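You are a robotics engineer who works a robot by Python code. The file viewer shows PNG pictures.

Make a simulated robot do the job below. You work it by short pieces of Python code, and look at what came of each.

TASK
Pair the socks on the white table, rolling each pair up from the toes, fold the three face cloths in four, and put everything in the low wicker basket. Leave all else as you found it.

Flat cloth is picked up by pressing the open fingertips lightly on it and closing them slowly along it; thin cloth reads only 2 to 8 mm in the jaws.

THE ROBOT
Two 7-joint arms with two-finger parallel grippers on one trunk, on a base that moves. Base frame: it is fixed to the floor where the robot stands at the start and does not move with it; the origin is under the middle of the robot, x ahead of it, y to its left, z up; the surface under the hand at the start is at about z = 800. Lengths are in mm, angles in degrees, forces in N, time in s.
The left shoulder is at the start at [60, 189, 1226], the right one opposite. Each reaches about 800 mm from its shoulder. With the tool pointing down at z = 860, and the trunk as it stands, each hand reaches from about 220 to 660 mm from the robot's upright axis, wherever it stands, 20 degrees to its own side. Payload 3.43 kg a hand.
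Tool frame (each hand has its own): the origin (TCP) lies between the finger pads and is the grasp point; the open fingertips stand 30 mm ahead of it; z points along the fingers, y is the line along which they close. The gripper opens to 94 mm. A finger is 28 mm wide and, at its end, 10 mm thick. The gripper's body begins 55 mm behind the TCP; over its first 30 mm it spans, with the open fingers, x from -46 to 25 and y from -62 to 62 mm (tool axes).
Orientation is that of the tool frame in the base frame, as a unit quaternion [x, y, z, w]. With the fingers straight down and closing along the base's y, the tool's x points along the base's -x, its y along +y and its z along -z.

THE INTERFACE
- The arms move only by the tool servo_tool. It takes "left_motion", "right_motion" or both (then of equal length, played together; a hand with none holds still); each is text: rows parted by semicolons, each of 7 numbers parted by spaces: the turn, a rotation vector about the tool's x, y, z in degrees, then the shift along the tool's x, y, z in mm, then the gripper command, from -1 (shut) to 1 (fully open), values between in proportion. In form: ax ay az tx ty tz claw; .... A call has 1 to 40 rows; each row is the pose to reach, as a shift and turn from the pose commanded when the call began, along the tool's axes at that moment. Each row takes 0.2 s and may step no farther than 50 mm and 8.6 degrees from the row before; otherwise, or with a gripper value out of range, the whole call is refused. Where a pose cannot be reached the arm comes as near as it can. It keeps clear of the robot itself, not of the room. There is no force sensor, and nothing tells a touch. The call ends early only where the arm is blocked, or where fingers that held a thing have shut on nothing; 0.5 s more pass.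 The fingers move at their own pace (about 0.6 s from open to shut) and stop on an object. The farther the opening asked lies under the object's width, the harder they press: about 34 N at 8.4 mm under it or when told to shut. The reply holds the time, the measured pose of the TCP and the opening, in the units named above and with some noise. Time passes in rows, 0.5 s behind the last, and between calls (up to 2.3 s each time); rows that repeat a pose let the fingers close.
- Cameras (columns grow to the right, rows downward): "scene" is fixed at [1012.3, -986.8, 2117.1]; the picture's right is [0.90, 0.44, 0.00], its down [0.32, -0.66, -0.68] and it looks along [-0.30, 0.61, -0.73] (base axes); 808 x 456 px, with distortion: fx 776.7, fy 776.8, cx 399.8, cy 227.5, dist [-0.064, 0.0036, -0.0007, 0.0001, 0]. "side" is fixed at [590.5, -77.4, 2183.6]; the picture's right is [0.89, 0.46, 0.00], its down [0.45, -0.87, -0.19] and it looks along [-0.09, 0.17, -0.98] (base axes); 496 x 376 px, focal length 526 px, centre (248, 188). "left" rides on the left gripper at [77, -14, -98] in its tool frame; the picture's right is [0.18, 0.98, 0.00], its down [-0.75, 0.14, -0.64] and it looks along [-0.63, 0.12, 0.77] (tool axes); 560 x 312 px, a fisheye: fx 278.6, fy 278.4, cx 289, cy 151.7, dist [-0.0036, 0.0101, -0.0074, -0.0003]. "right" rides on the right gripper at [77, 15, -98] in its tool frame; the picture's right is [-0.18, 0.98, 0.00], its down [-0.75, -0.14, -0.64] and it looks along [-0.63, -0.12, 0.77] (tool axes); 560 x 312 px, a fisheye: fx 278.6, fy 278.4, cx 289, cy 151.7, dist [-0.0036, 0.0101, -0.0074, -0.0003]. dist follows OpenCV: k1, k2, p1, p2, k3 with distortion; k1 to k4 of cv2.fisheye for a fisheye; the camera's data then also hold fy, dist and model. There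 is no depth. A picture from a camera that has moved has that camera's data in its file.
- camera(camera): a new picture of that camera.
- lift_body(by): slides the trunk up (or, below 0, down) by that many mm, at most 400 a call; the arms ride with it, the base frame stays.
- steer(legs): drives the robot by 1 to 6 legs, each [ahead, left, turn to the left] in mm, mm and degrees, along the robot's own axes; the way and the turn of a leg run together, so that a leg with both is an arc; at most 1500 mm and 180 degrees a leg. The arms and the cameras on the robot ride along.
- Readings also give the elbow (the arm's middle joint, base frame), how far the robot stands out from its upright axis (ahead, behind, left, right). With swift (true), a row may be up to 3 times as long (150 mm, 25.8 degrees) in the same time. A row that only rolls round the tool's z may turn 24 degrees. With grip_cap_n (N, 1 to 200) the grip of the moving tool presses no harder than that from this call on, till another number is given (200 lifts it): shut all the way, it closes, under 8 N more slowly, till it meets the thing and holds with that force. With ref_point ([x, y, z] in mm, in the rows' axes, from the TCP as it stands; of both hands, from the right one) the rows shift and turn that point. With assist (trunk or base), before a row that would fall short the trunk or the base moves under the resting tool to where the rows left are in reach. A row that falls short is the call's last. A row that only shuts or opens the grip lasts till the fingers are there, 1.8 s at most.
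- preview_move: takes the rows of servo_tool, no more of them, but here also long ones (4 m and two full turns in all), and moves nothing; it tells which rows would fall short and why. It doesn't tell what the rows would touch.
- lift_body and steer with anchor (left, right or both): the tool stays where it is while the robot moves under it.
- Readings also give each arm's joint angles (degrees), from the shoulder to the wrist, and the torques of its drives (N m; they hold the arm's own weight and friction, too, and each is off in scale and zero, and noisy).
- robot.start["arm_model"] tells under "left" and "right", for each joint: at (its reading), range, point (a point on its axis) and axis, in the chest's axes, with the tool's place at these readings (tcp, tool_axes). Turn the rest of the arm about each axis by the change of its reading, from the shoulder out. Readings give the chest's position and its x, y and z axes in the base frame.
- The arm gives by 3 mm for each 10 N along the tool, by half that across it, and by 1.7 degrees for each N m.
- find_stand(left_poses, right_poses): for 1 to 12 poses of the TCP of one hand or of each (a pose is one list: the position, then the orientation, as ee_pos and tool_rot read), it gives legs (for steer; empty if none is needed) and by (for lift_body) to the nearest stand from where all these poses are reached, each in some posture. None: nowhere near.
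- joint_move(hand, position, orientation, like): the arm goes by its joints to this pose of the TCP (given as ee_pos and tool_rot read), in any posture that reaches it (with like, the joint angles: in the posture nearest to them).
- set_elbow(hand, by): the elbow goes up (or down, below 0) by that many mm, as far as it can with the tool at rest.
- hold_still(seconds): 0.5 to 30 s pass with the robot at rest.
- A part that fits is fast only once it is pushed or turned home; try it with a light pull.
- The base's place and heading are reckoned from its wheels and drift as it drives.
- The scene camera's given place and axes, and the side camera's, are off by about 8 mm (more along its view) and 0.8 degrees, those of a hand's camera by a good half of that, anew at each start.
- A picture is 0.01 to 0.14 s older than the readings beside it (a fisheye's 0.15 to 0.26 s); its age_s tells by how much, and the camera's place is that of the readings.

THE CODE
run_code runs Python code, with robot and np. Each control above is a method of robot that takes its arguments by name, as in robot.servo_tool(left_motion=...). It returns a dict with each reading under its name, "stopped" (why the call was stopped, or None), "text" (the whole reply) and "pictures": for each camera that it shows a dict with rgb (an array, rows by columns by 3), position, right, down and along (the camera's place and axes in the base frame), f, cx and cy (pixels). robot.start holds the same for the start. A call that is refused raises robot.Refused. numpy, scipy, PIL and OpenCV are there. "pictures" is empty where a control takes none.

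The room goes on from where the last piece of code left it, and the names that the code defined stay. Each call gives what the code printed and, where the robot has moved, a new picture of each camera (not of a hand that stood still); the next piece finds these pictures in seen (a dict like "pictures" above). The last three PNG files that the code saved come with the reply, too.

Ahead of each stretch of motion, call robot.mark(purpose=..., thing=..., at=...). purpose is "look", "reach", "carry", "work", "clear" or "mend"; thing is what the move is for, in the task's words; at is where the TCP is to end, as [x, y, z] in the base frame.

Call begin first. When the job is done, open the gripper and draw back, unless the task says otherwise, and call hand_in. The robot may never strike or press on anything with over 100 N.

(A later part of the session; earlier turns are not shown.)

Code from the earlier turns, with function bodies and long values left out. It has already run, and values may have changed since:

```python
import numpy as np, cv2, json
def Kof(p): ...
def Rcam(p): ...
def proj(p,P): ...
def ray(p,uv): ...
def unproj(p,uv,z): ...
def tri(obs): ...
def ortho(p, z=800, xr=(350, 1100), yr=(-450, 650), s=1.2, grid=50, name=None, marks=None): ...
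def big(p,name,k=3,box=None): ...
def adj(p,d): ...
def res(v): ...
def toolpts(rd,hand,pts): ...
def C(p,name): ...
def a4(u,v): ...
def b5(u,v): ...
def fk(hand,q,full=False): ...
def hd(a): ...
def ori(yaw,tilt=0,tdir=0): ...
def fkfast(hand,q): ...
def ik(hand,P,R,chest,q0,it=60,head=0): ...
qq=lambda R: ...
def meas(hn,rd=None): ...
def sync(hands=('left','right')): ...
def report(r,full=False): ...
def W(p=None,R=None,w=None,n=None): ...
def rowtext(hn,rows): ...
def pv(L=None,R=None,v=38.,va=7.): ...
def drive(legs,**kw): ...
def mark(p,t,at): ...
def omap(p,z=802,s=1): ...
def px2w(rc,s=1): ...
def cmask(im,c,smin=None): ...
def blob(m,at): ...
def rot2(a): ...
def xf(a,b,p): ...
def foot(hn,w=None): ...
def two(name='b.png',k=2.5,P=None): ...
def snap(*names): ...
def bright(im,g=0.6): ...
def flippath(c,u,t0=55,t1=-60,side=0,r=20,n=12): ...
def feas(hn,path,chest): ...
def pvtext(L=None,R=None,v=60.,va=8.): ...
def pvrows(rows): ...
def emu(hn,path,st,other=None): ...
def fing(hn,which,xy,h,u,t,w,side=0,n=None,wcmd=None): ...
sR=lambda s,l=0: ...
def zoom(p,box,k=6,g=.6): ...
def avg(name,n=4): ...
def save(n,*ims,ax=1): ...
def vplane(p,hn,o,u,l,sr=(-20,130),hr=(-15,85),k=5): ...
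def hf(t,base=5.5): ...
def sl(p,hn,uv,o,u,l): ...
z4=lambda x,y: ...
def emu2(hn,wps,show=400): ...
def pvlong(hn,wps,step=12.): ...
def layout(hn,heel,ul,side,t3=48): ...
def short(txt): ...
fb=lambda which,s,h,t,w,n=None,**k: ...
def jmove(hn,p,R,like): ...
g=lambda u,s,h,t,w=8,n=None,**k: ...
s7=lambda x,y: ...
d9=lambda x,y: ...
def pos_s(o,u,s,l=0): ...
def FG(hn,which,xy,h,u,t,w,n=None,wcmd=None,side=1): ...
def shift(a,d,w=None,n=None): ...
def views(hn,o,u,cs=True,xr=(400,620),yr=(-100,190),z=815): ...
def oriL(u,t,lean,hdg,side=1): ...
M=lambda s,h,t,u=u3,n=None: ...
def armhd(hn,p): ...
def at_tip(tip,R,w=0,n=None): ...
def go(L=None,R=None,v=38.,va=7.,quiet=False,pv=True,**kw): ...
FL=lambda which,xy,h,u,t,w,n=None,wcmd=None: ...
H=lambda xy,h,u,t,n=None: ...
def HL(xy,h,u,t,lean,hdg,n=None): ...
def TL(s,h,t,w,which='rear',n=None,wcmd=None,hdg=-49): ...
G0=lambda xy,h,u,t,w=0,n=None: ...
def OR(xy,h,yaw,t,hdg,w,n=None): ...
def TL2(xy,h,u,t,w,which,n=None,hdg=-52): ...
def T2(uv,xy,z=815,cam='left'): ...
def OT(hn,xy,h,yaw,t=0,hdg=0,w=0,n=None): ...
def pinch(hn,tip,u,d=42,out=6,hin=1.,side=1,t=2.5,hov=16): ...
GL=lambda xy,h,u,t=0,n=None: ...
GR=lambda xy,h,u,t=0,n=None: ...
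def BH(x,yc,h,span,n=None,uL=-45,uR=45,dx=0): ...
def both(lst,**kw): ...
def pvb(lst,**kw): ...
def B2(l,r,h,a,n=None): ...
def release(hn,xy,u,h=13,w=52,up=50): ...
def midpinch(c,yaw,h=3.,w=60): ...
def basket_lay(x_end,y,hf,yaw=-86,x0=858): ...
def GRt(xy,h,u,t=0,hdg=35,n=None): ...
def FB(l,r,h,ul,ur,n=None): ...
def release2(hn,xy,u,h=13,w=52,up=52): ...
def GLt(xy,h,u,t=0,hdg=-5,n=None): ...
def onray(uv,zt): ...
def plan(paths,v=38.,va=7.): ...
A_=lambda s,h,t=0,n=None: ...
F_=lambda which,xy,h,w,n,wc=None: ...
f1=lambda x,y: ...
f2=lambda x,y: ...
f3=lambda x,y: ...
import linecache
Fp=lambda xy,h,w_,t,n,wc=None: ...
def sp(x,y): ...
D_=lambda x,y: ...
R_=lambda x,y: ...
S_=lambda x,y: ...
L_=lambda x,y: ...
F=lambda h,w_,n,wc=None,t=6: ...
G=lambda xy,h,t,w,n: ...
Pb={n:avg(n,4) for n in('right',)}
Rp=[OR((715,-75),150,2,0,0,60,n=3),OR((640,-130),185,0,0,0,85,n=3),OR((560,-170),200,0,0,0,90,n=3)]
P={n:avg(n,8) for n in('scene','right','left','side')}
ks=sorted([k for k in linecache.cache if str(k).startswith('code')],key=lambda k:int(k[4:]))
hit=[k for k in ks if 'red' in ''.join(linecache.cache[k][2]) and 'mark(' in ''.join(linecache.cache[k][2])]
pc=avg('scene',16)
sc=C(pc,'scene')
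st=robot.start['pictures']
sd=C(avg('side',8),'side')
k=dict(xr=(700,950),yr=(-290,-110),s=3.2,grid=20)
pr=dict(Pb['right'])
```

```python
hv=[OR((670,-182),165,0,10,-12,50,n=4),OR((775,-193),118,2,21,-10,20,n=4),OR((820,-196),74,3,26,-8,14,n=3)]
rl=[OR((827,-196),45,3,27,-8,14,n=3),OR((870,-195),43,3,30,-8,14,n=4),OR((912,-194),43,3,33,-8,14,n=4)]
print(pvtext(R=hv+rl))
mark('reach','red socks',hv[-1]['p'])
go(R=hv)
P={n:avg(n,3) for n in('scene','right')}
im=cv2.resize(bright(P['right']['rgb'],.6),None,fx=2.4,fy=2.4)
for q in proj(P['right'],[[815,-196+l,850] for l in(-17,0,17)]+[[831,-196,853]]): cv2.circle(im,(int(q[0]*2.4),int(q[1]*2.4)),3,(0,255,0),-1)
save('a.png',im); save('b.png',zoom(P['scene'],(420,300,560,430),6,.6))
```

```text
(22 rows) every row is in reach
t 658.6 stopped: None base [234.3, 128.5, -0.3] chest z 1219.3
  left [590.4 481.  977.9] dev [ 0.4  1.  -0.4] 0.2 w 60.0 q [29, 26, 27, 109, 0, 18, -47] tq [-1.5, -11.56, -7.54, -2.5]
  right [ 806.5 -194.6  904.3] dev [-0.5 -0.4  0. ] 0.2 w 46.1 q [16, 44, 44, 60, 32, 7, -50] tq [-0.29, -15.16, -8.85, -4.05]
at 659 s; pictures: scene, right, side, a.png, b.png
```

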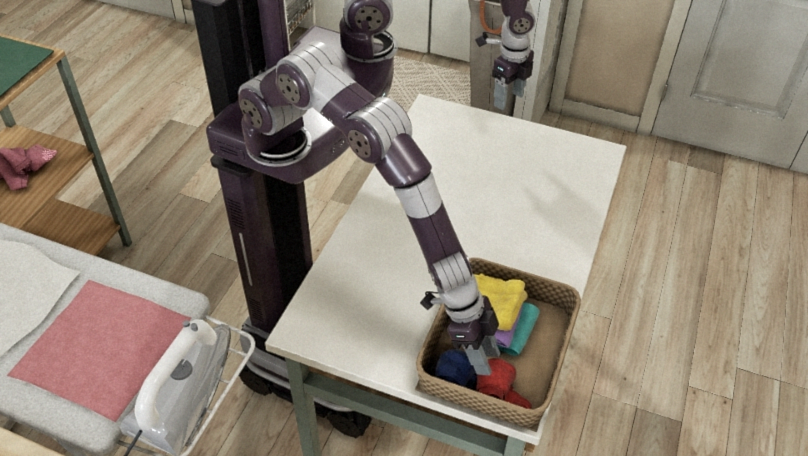

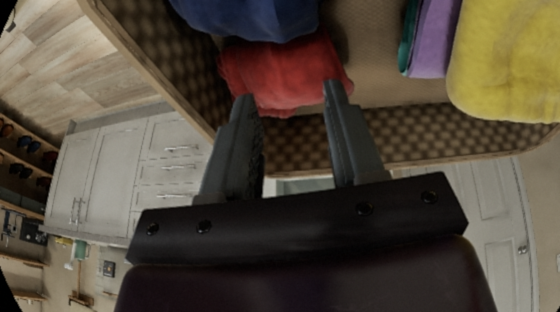

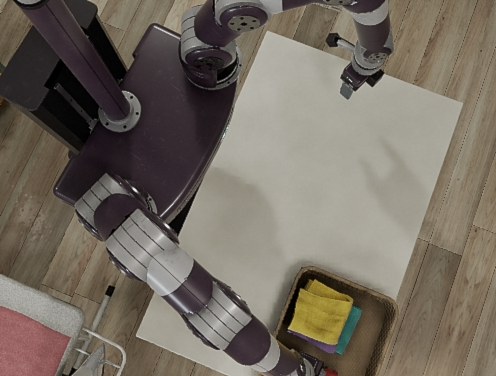

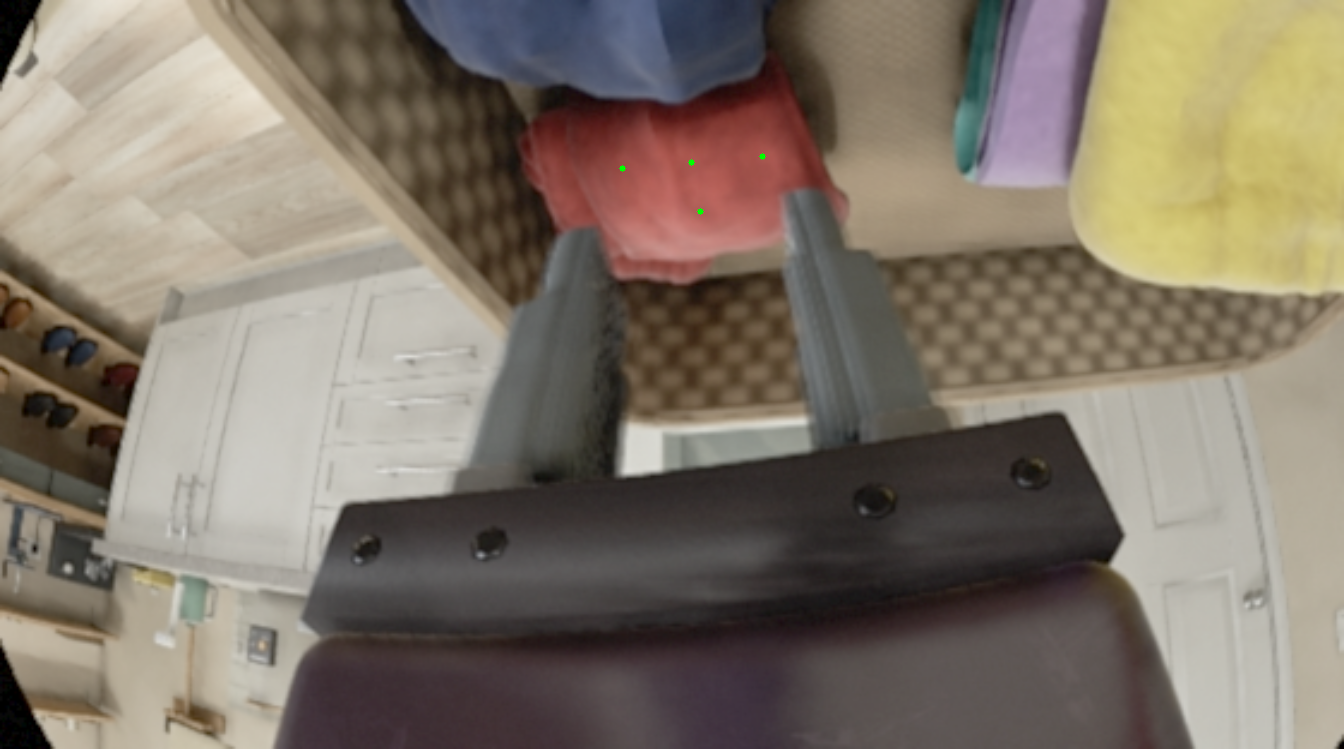

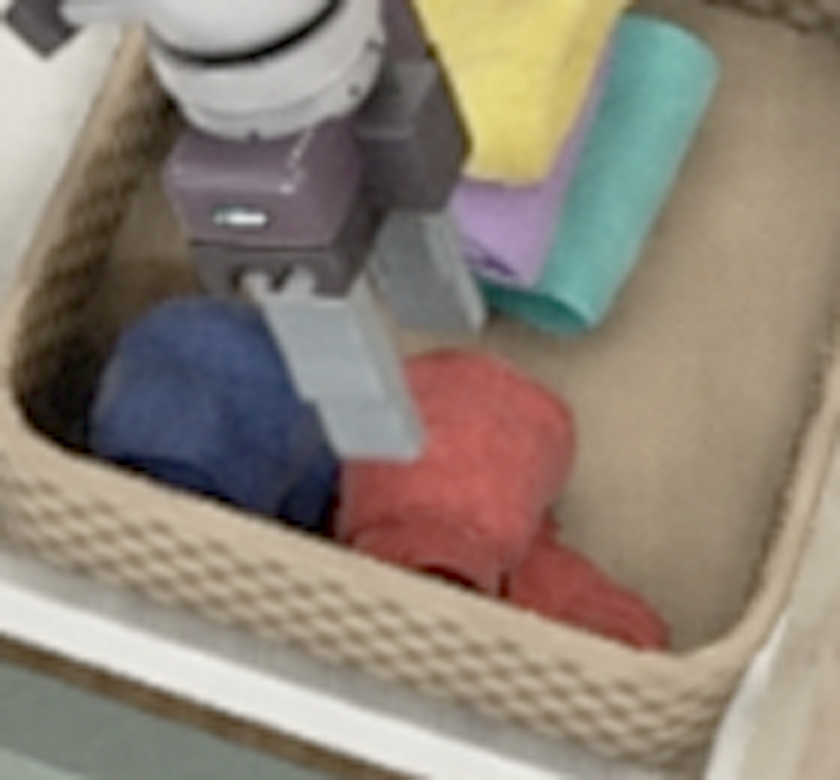

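```python
rl=[OR((826,-198),44,3,24,-10,14,n=3),OR((848,-197),42,3,25,-10,14,n=3),OR((872,-196),42,3,27,-10,14,n=3)]
print(pvtext(R=rl))
mark('work','red socks',rl[-1]['p'])
go(R=rl,grip_cap_n=40)
P={n:avg(n,3) for n in('scene','right')}
save('a.png',cv2.resize(bright(P['right']['rgb'],.6),None,fx=1.8,fy=1.8),zoom(P['scene'],(420,300,560,430),6,.6))
```

```text
(9 rows) every row is in reach
t 662.7 stopped: None base [234.3, 128.5, -0.3] chest z 1219.3
  left [590.3 481.  978. ] dev [ 0.3  1.  -0.3] 0.2 w 60.0 q [29, 26, 27, 109, 0, 18, -47] tq [-1.48, -12.34, -6.89, -2.34]
  right [ 857.8 -194.3  872.2] dev [-0.8 -0.7  0.2] 0.3 w 13.9 q [14, 66, 20, 59, 16, 7, -33] tq [0.54, -17.7, -8.84, -4.26]
at 663 s; pictures: scene, right, side, a.png
```

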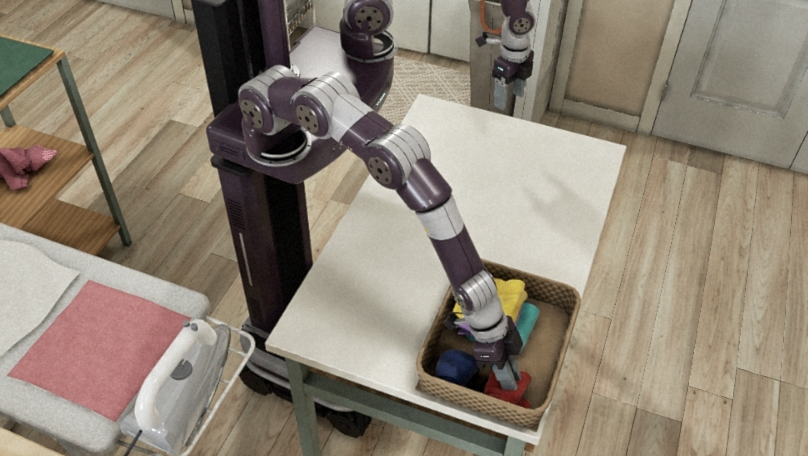

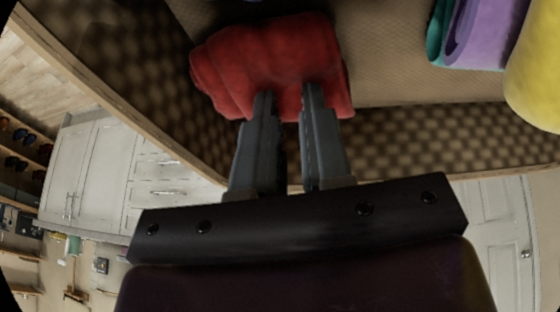

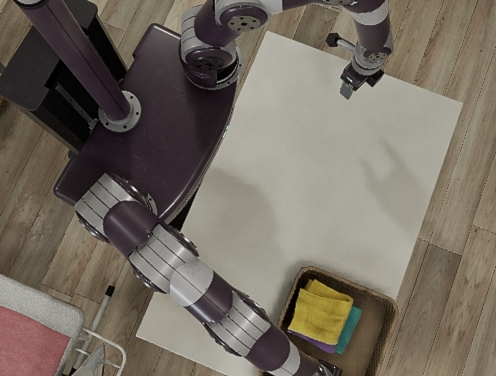

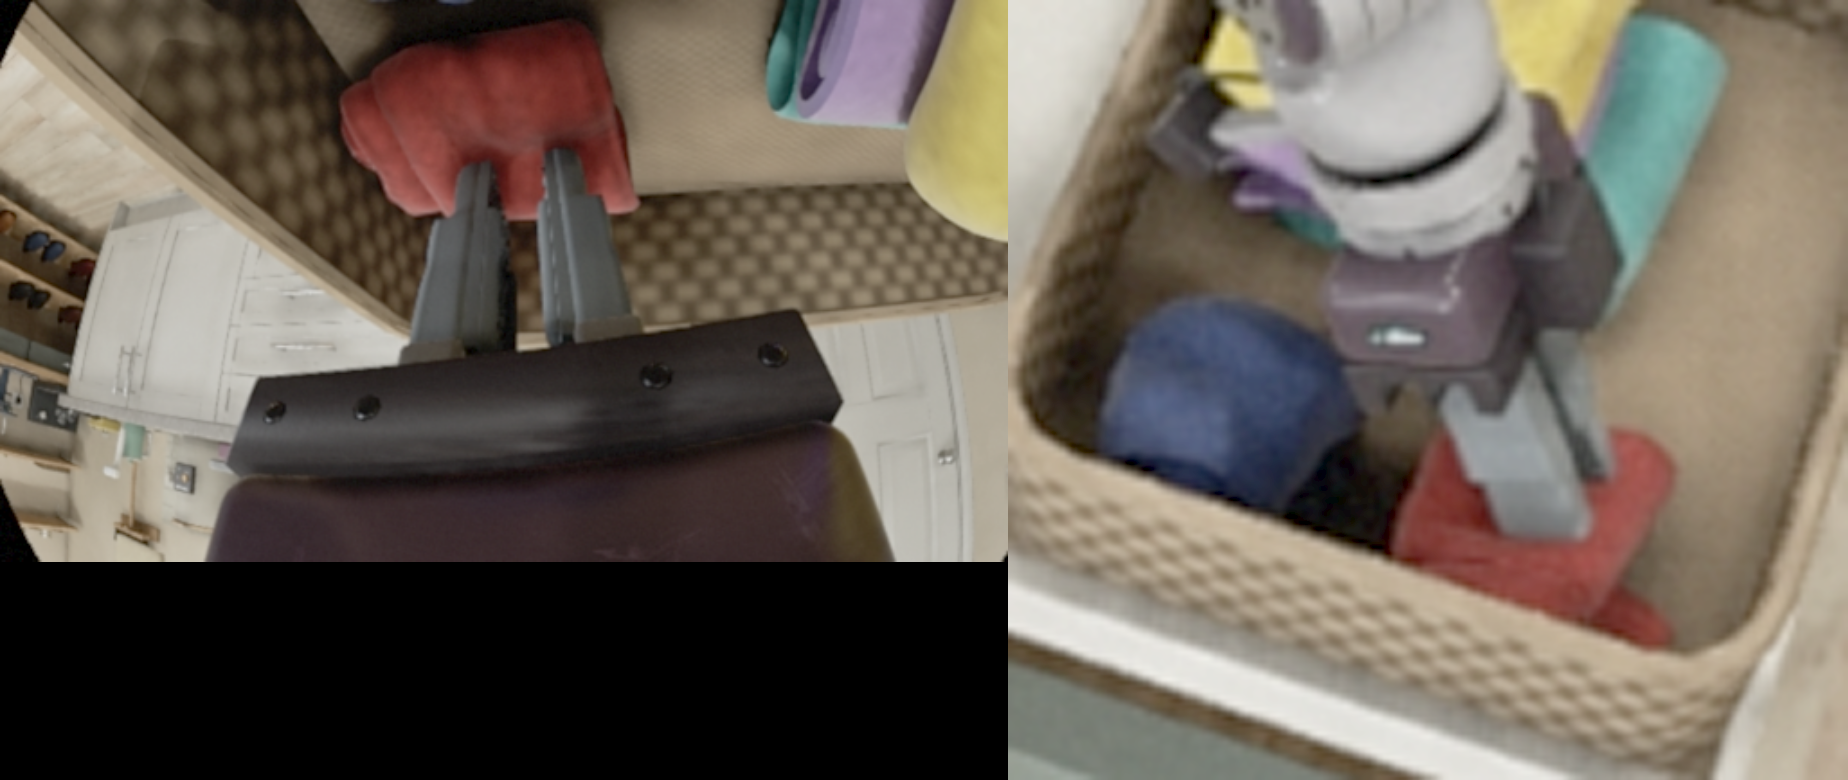

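```python
rl=[OR((894,-195),41,3,29,-10,14,n=3),OR((916,-194),38,3,32,-10,14,n=3),OR((916,-194),38,3,32,-10,14,n=1)]
up=[OR((912,-194),62,3,31,-10,14,n=3),OR((880,-190),105,3,27,-10,24,n=2)]
print(pvtext(R=rl+up))
mark('work','red socks',rl[-1]['p'])
go(R=rl,quiet=True)
mark('clear','red socks',up[-1]['p'])
go(R=up)
P={n:avg(n,3) for n in('scene','right')}
save('a.png',cv2.resize(bright(P['right']['rgb'],.6),None,fx=1.8,fy=1.8),zoom(P['scene'],(420,300,560,430),6,.6))
```

```text
(12 rows) every row is in reach
t 667.0 stopped: None base [234.3, 128.5, -0.3] chest z 1219.3
  left [590.2 481.4 978.1] dev [ 0.2  1.4 -0.2] 0.2 w 60.0 q [29, 26, 27, 109, 0, 18, -47] tq [-1.92, -11.16, -7.17, -2.77]
  right [ 865.9 -188.3  935.9] dev [-0.7 -0.7  0.9] 0.4 w 24.1 q [13, 58, 17, 66, 9, 11, -25] tq [0.21, -16.08, -9.63, -4.64]
at 667 s; pictures: scene, right, side, a.png
```

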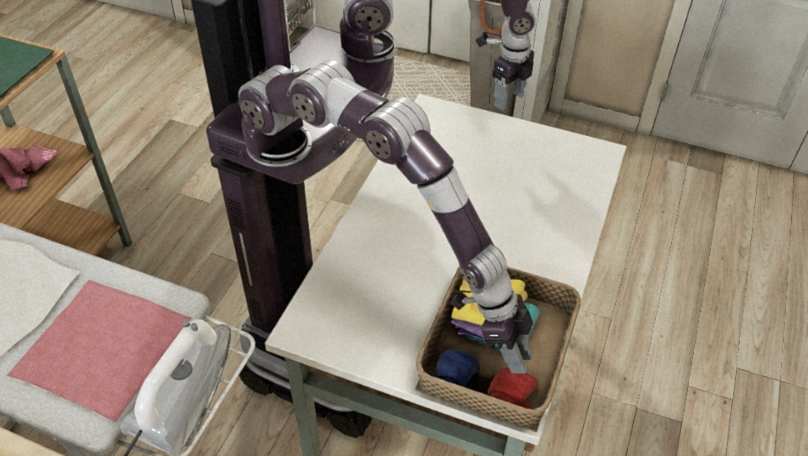

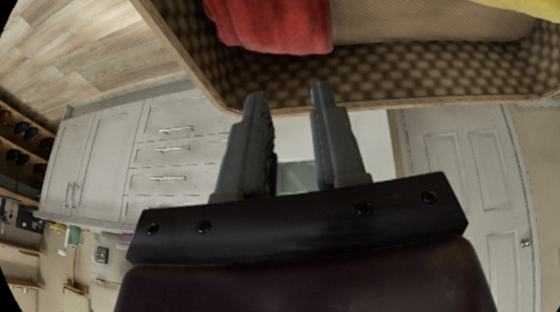

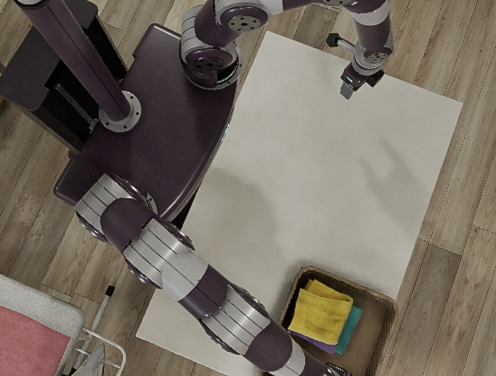

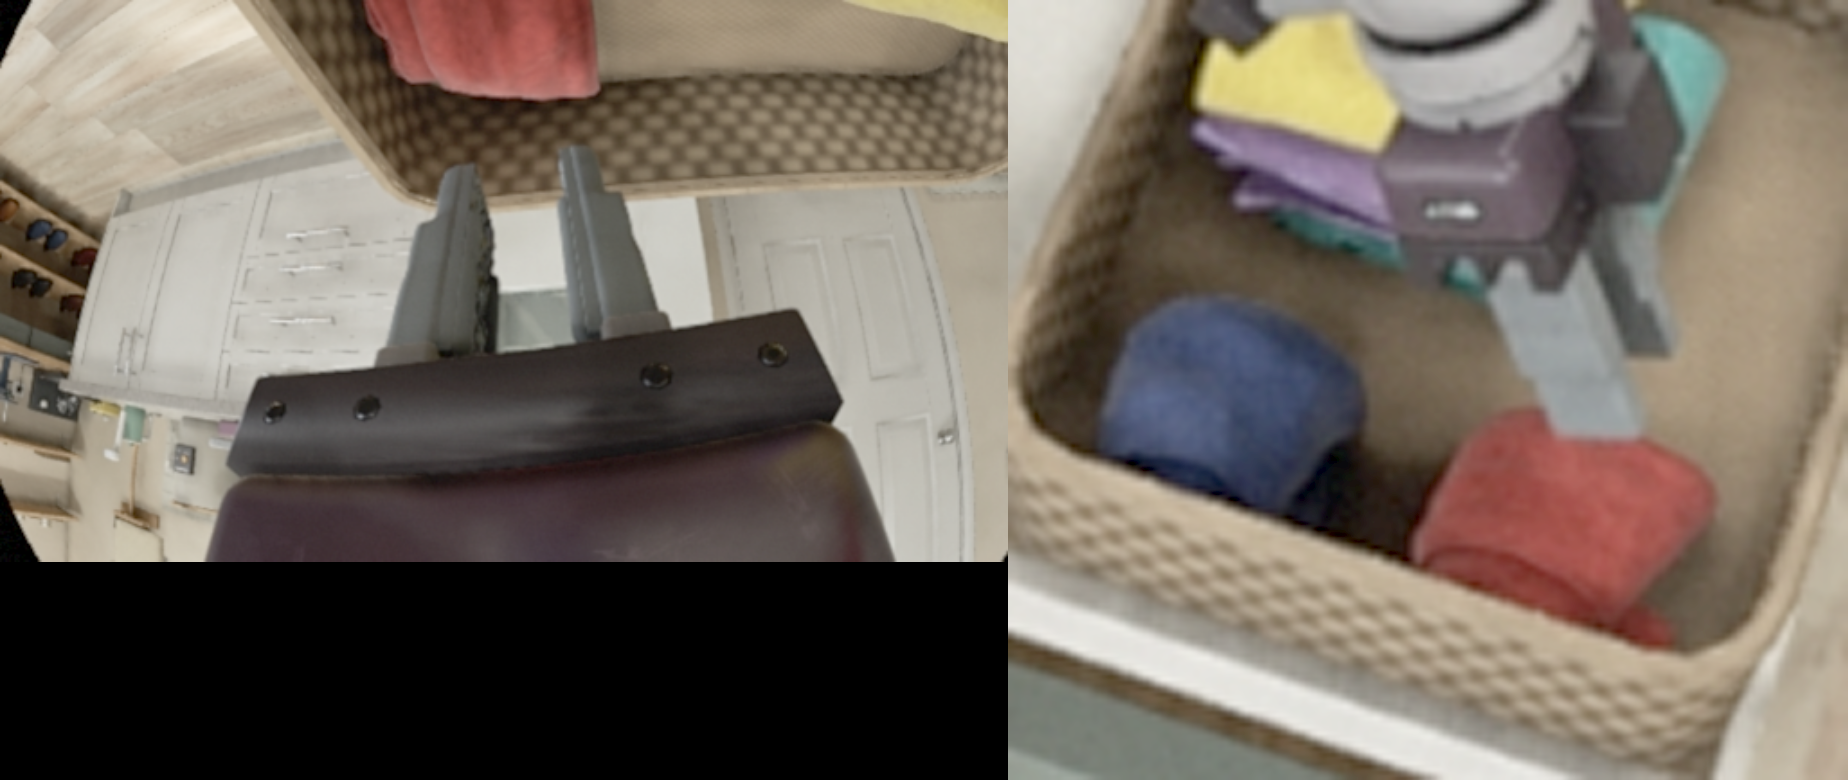

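```python
mark('clear','low wicker basket',(560,-170,1033))
go(R=[OR((820,-175),135,2,16,-10,55,n=3),OR((765,-160),160,1,6,-10,85,n=3)],quiet=True)
Pm=avg('right',3)
go(R=[OR((660,-165),185,0,2,-10,90,n=3),OR((560,-170),200,0,0,0,90,n=3)])
P={n:avg(n,8) for n in('scene','side')}
save('a.png',cv2.resize(bright(Pm['rgb'],.6),None,fx=2.6,fy=2.6))
save('b.png',zoom(P['scene'],(405,245,595,435),5,.75),zoom(P['side'],(250,255,410,376),5.5,.7))
st=robot.start['pictures']['scene']
save('c.png',st['rgb'],P['scene']['rgb'])
```

```text
t 671.3 stopped: None base [234.3, 128.5, -0.3] chest z 1218.9
  left [590.3 481.4 978. ] dev [ 0.3  1.4 -0.3] 0.2 w 60.0 q [29, 26, 27, 109, 0, 18, -47] tq [-1.82, -11.95, -7.2, -2.78]
  right [ 560.5 -170.1 1033.4] dev [ 0.5 -0.1  0.1] 0.3 w 91.1 q [23, 11, 28, 119, 0, 21, -24] tq [0.65, -8.13, -6.79, -2.71]
at 671 s; pictures: scene, right, side, a.png, b.png, c.png
```

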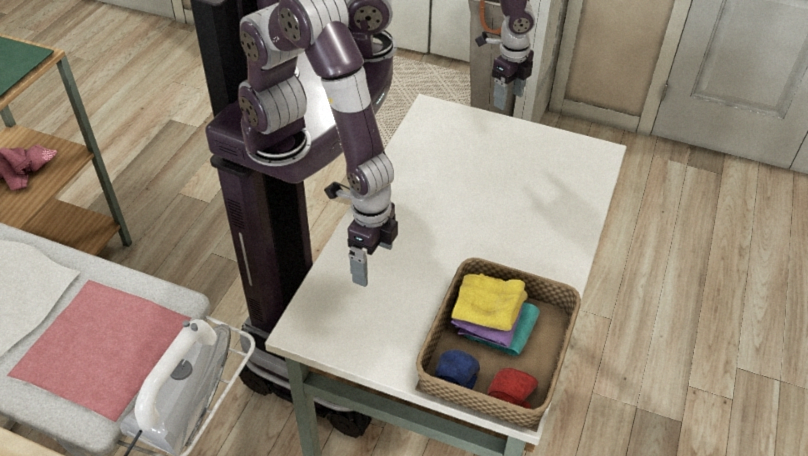

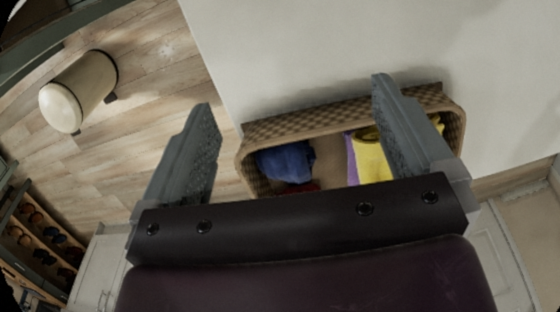

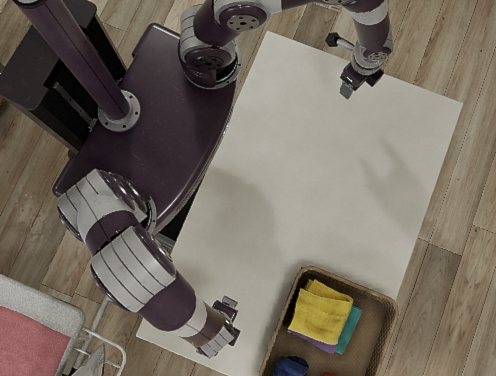

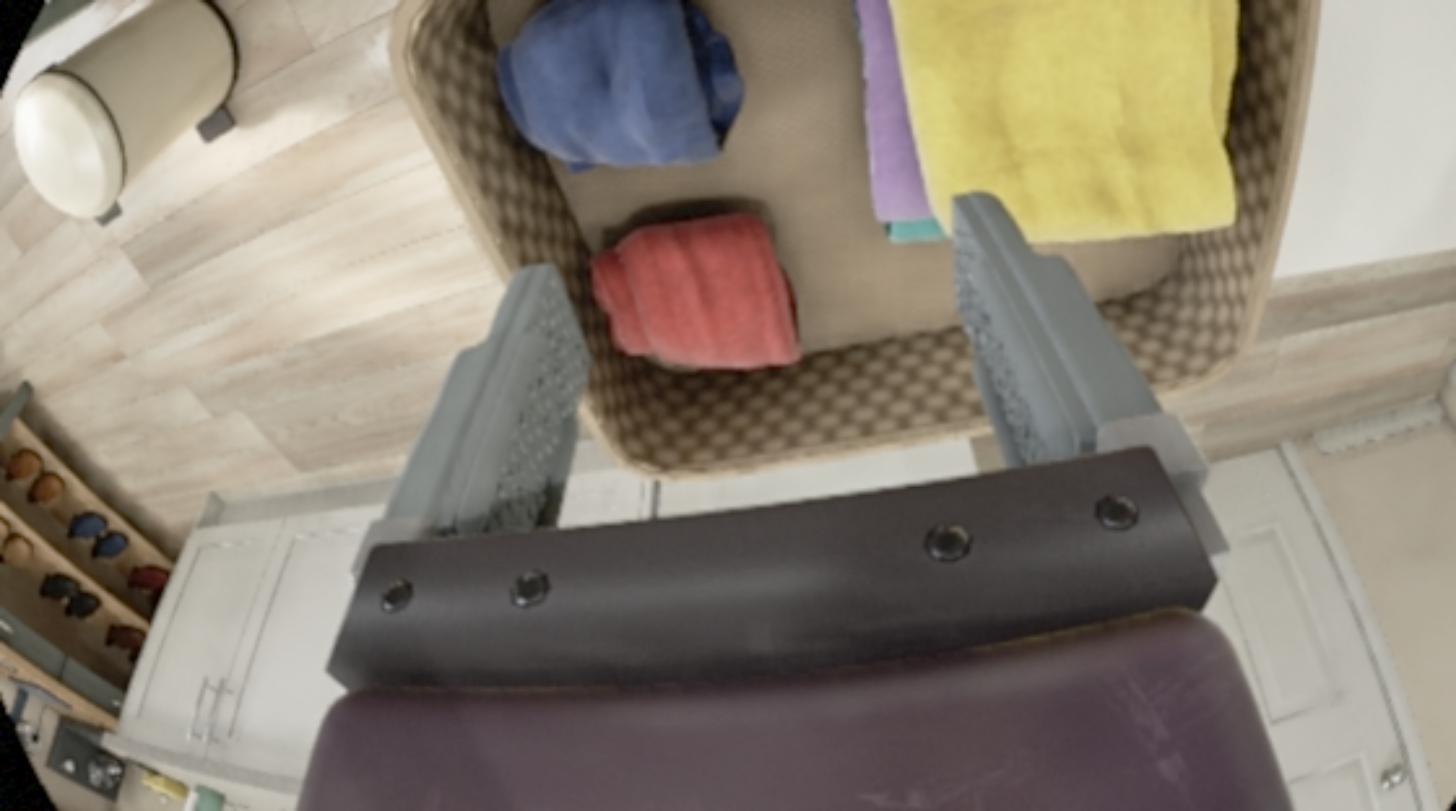

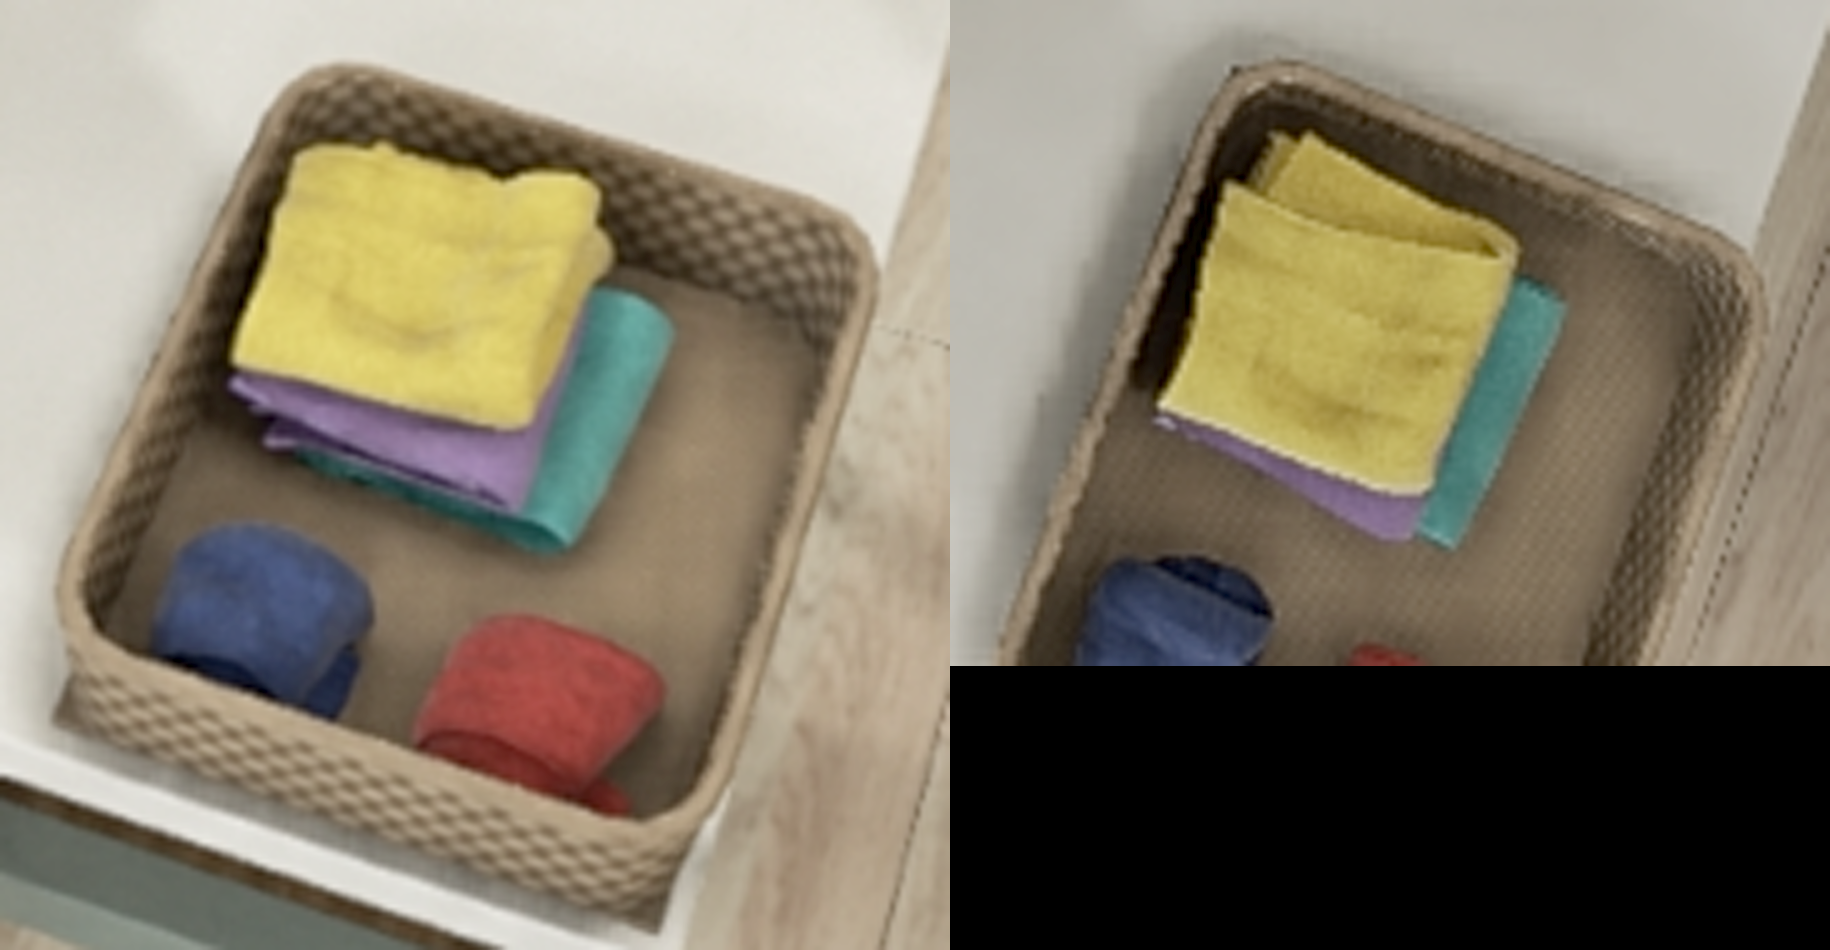

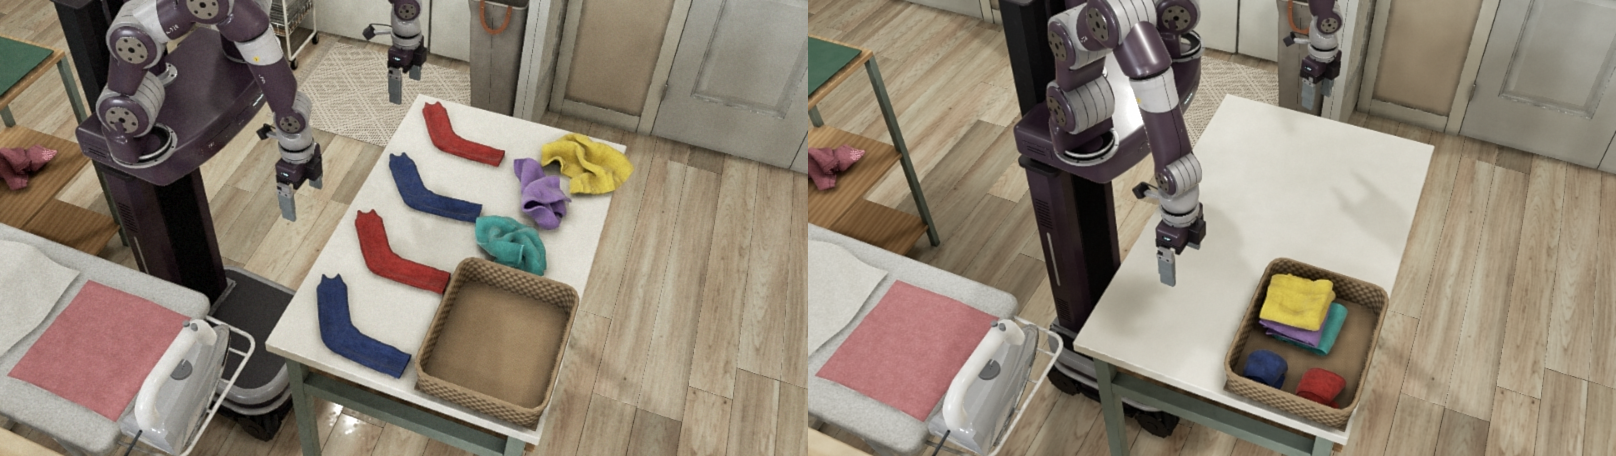

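Request:
hand_in()

```text
Handed in.
```

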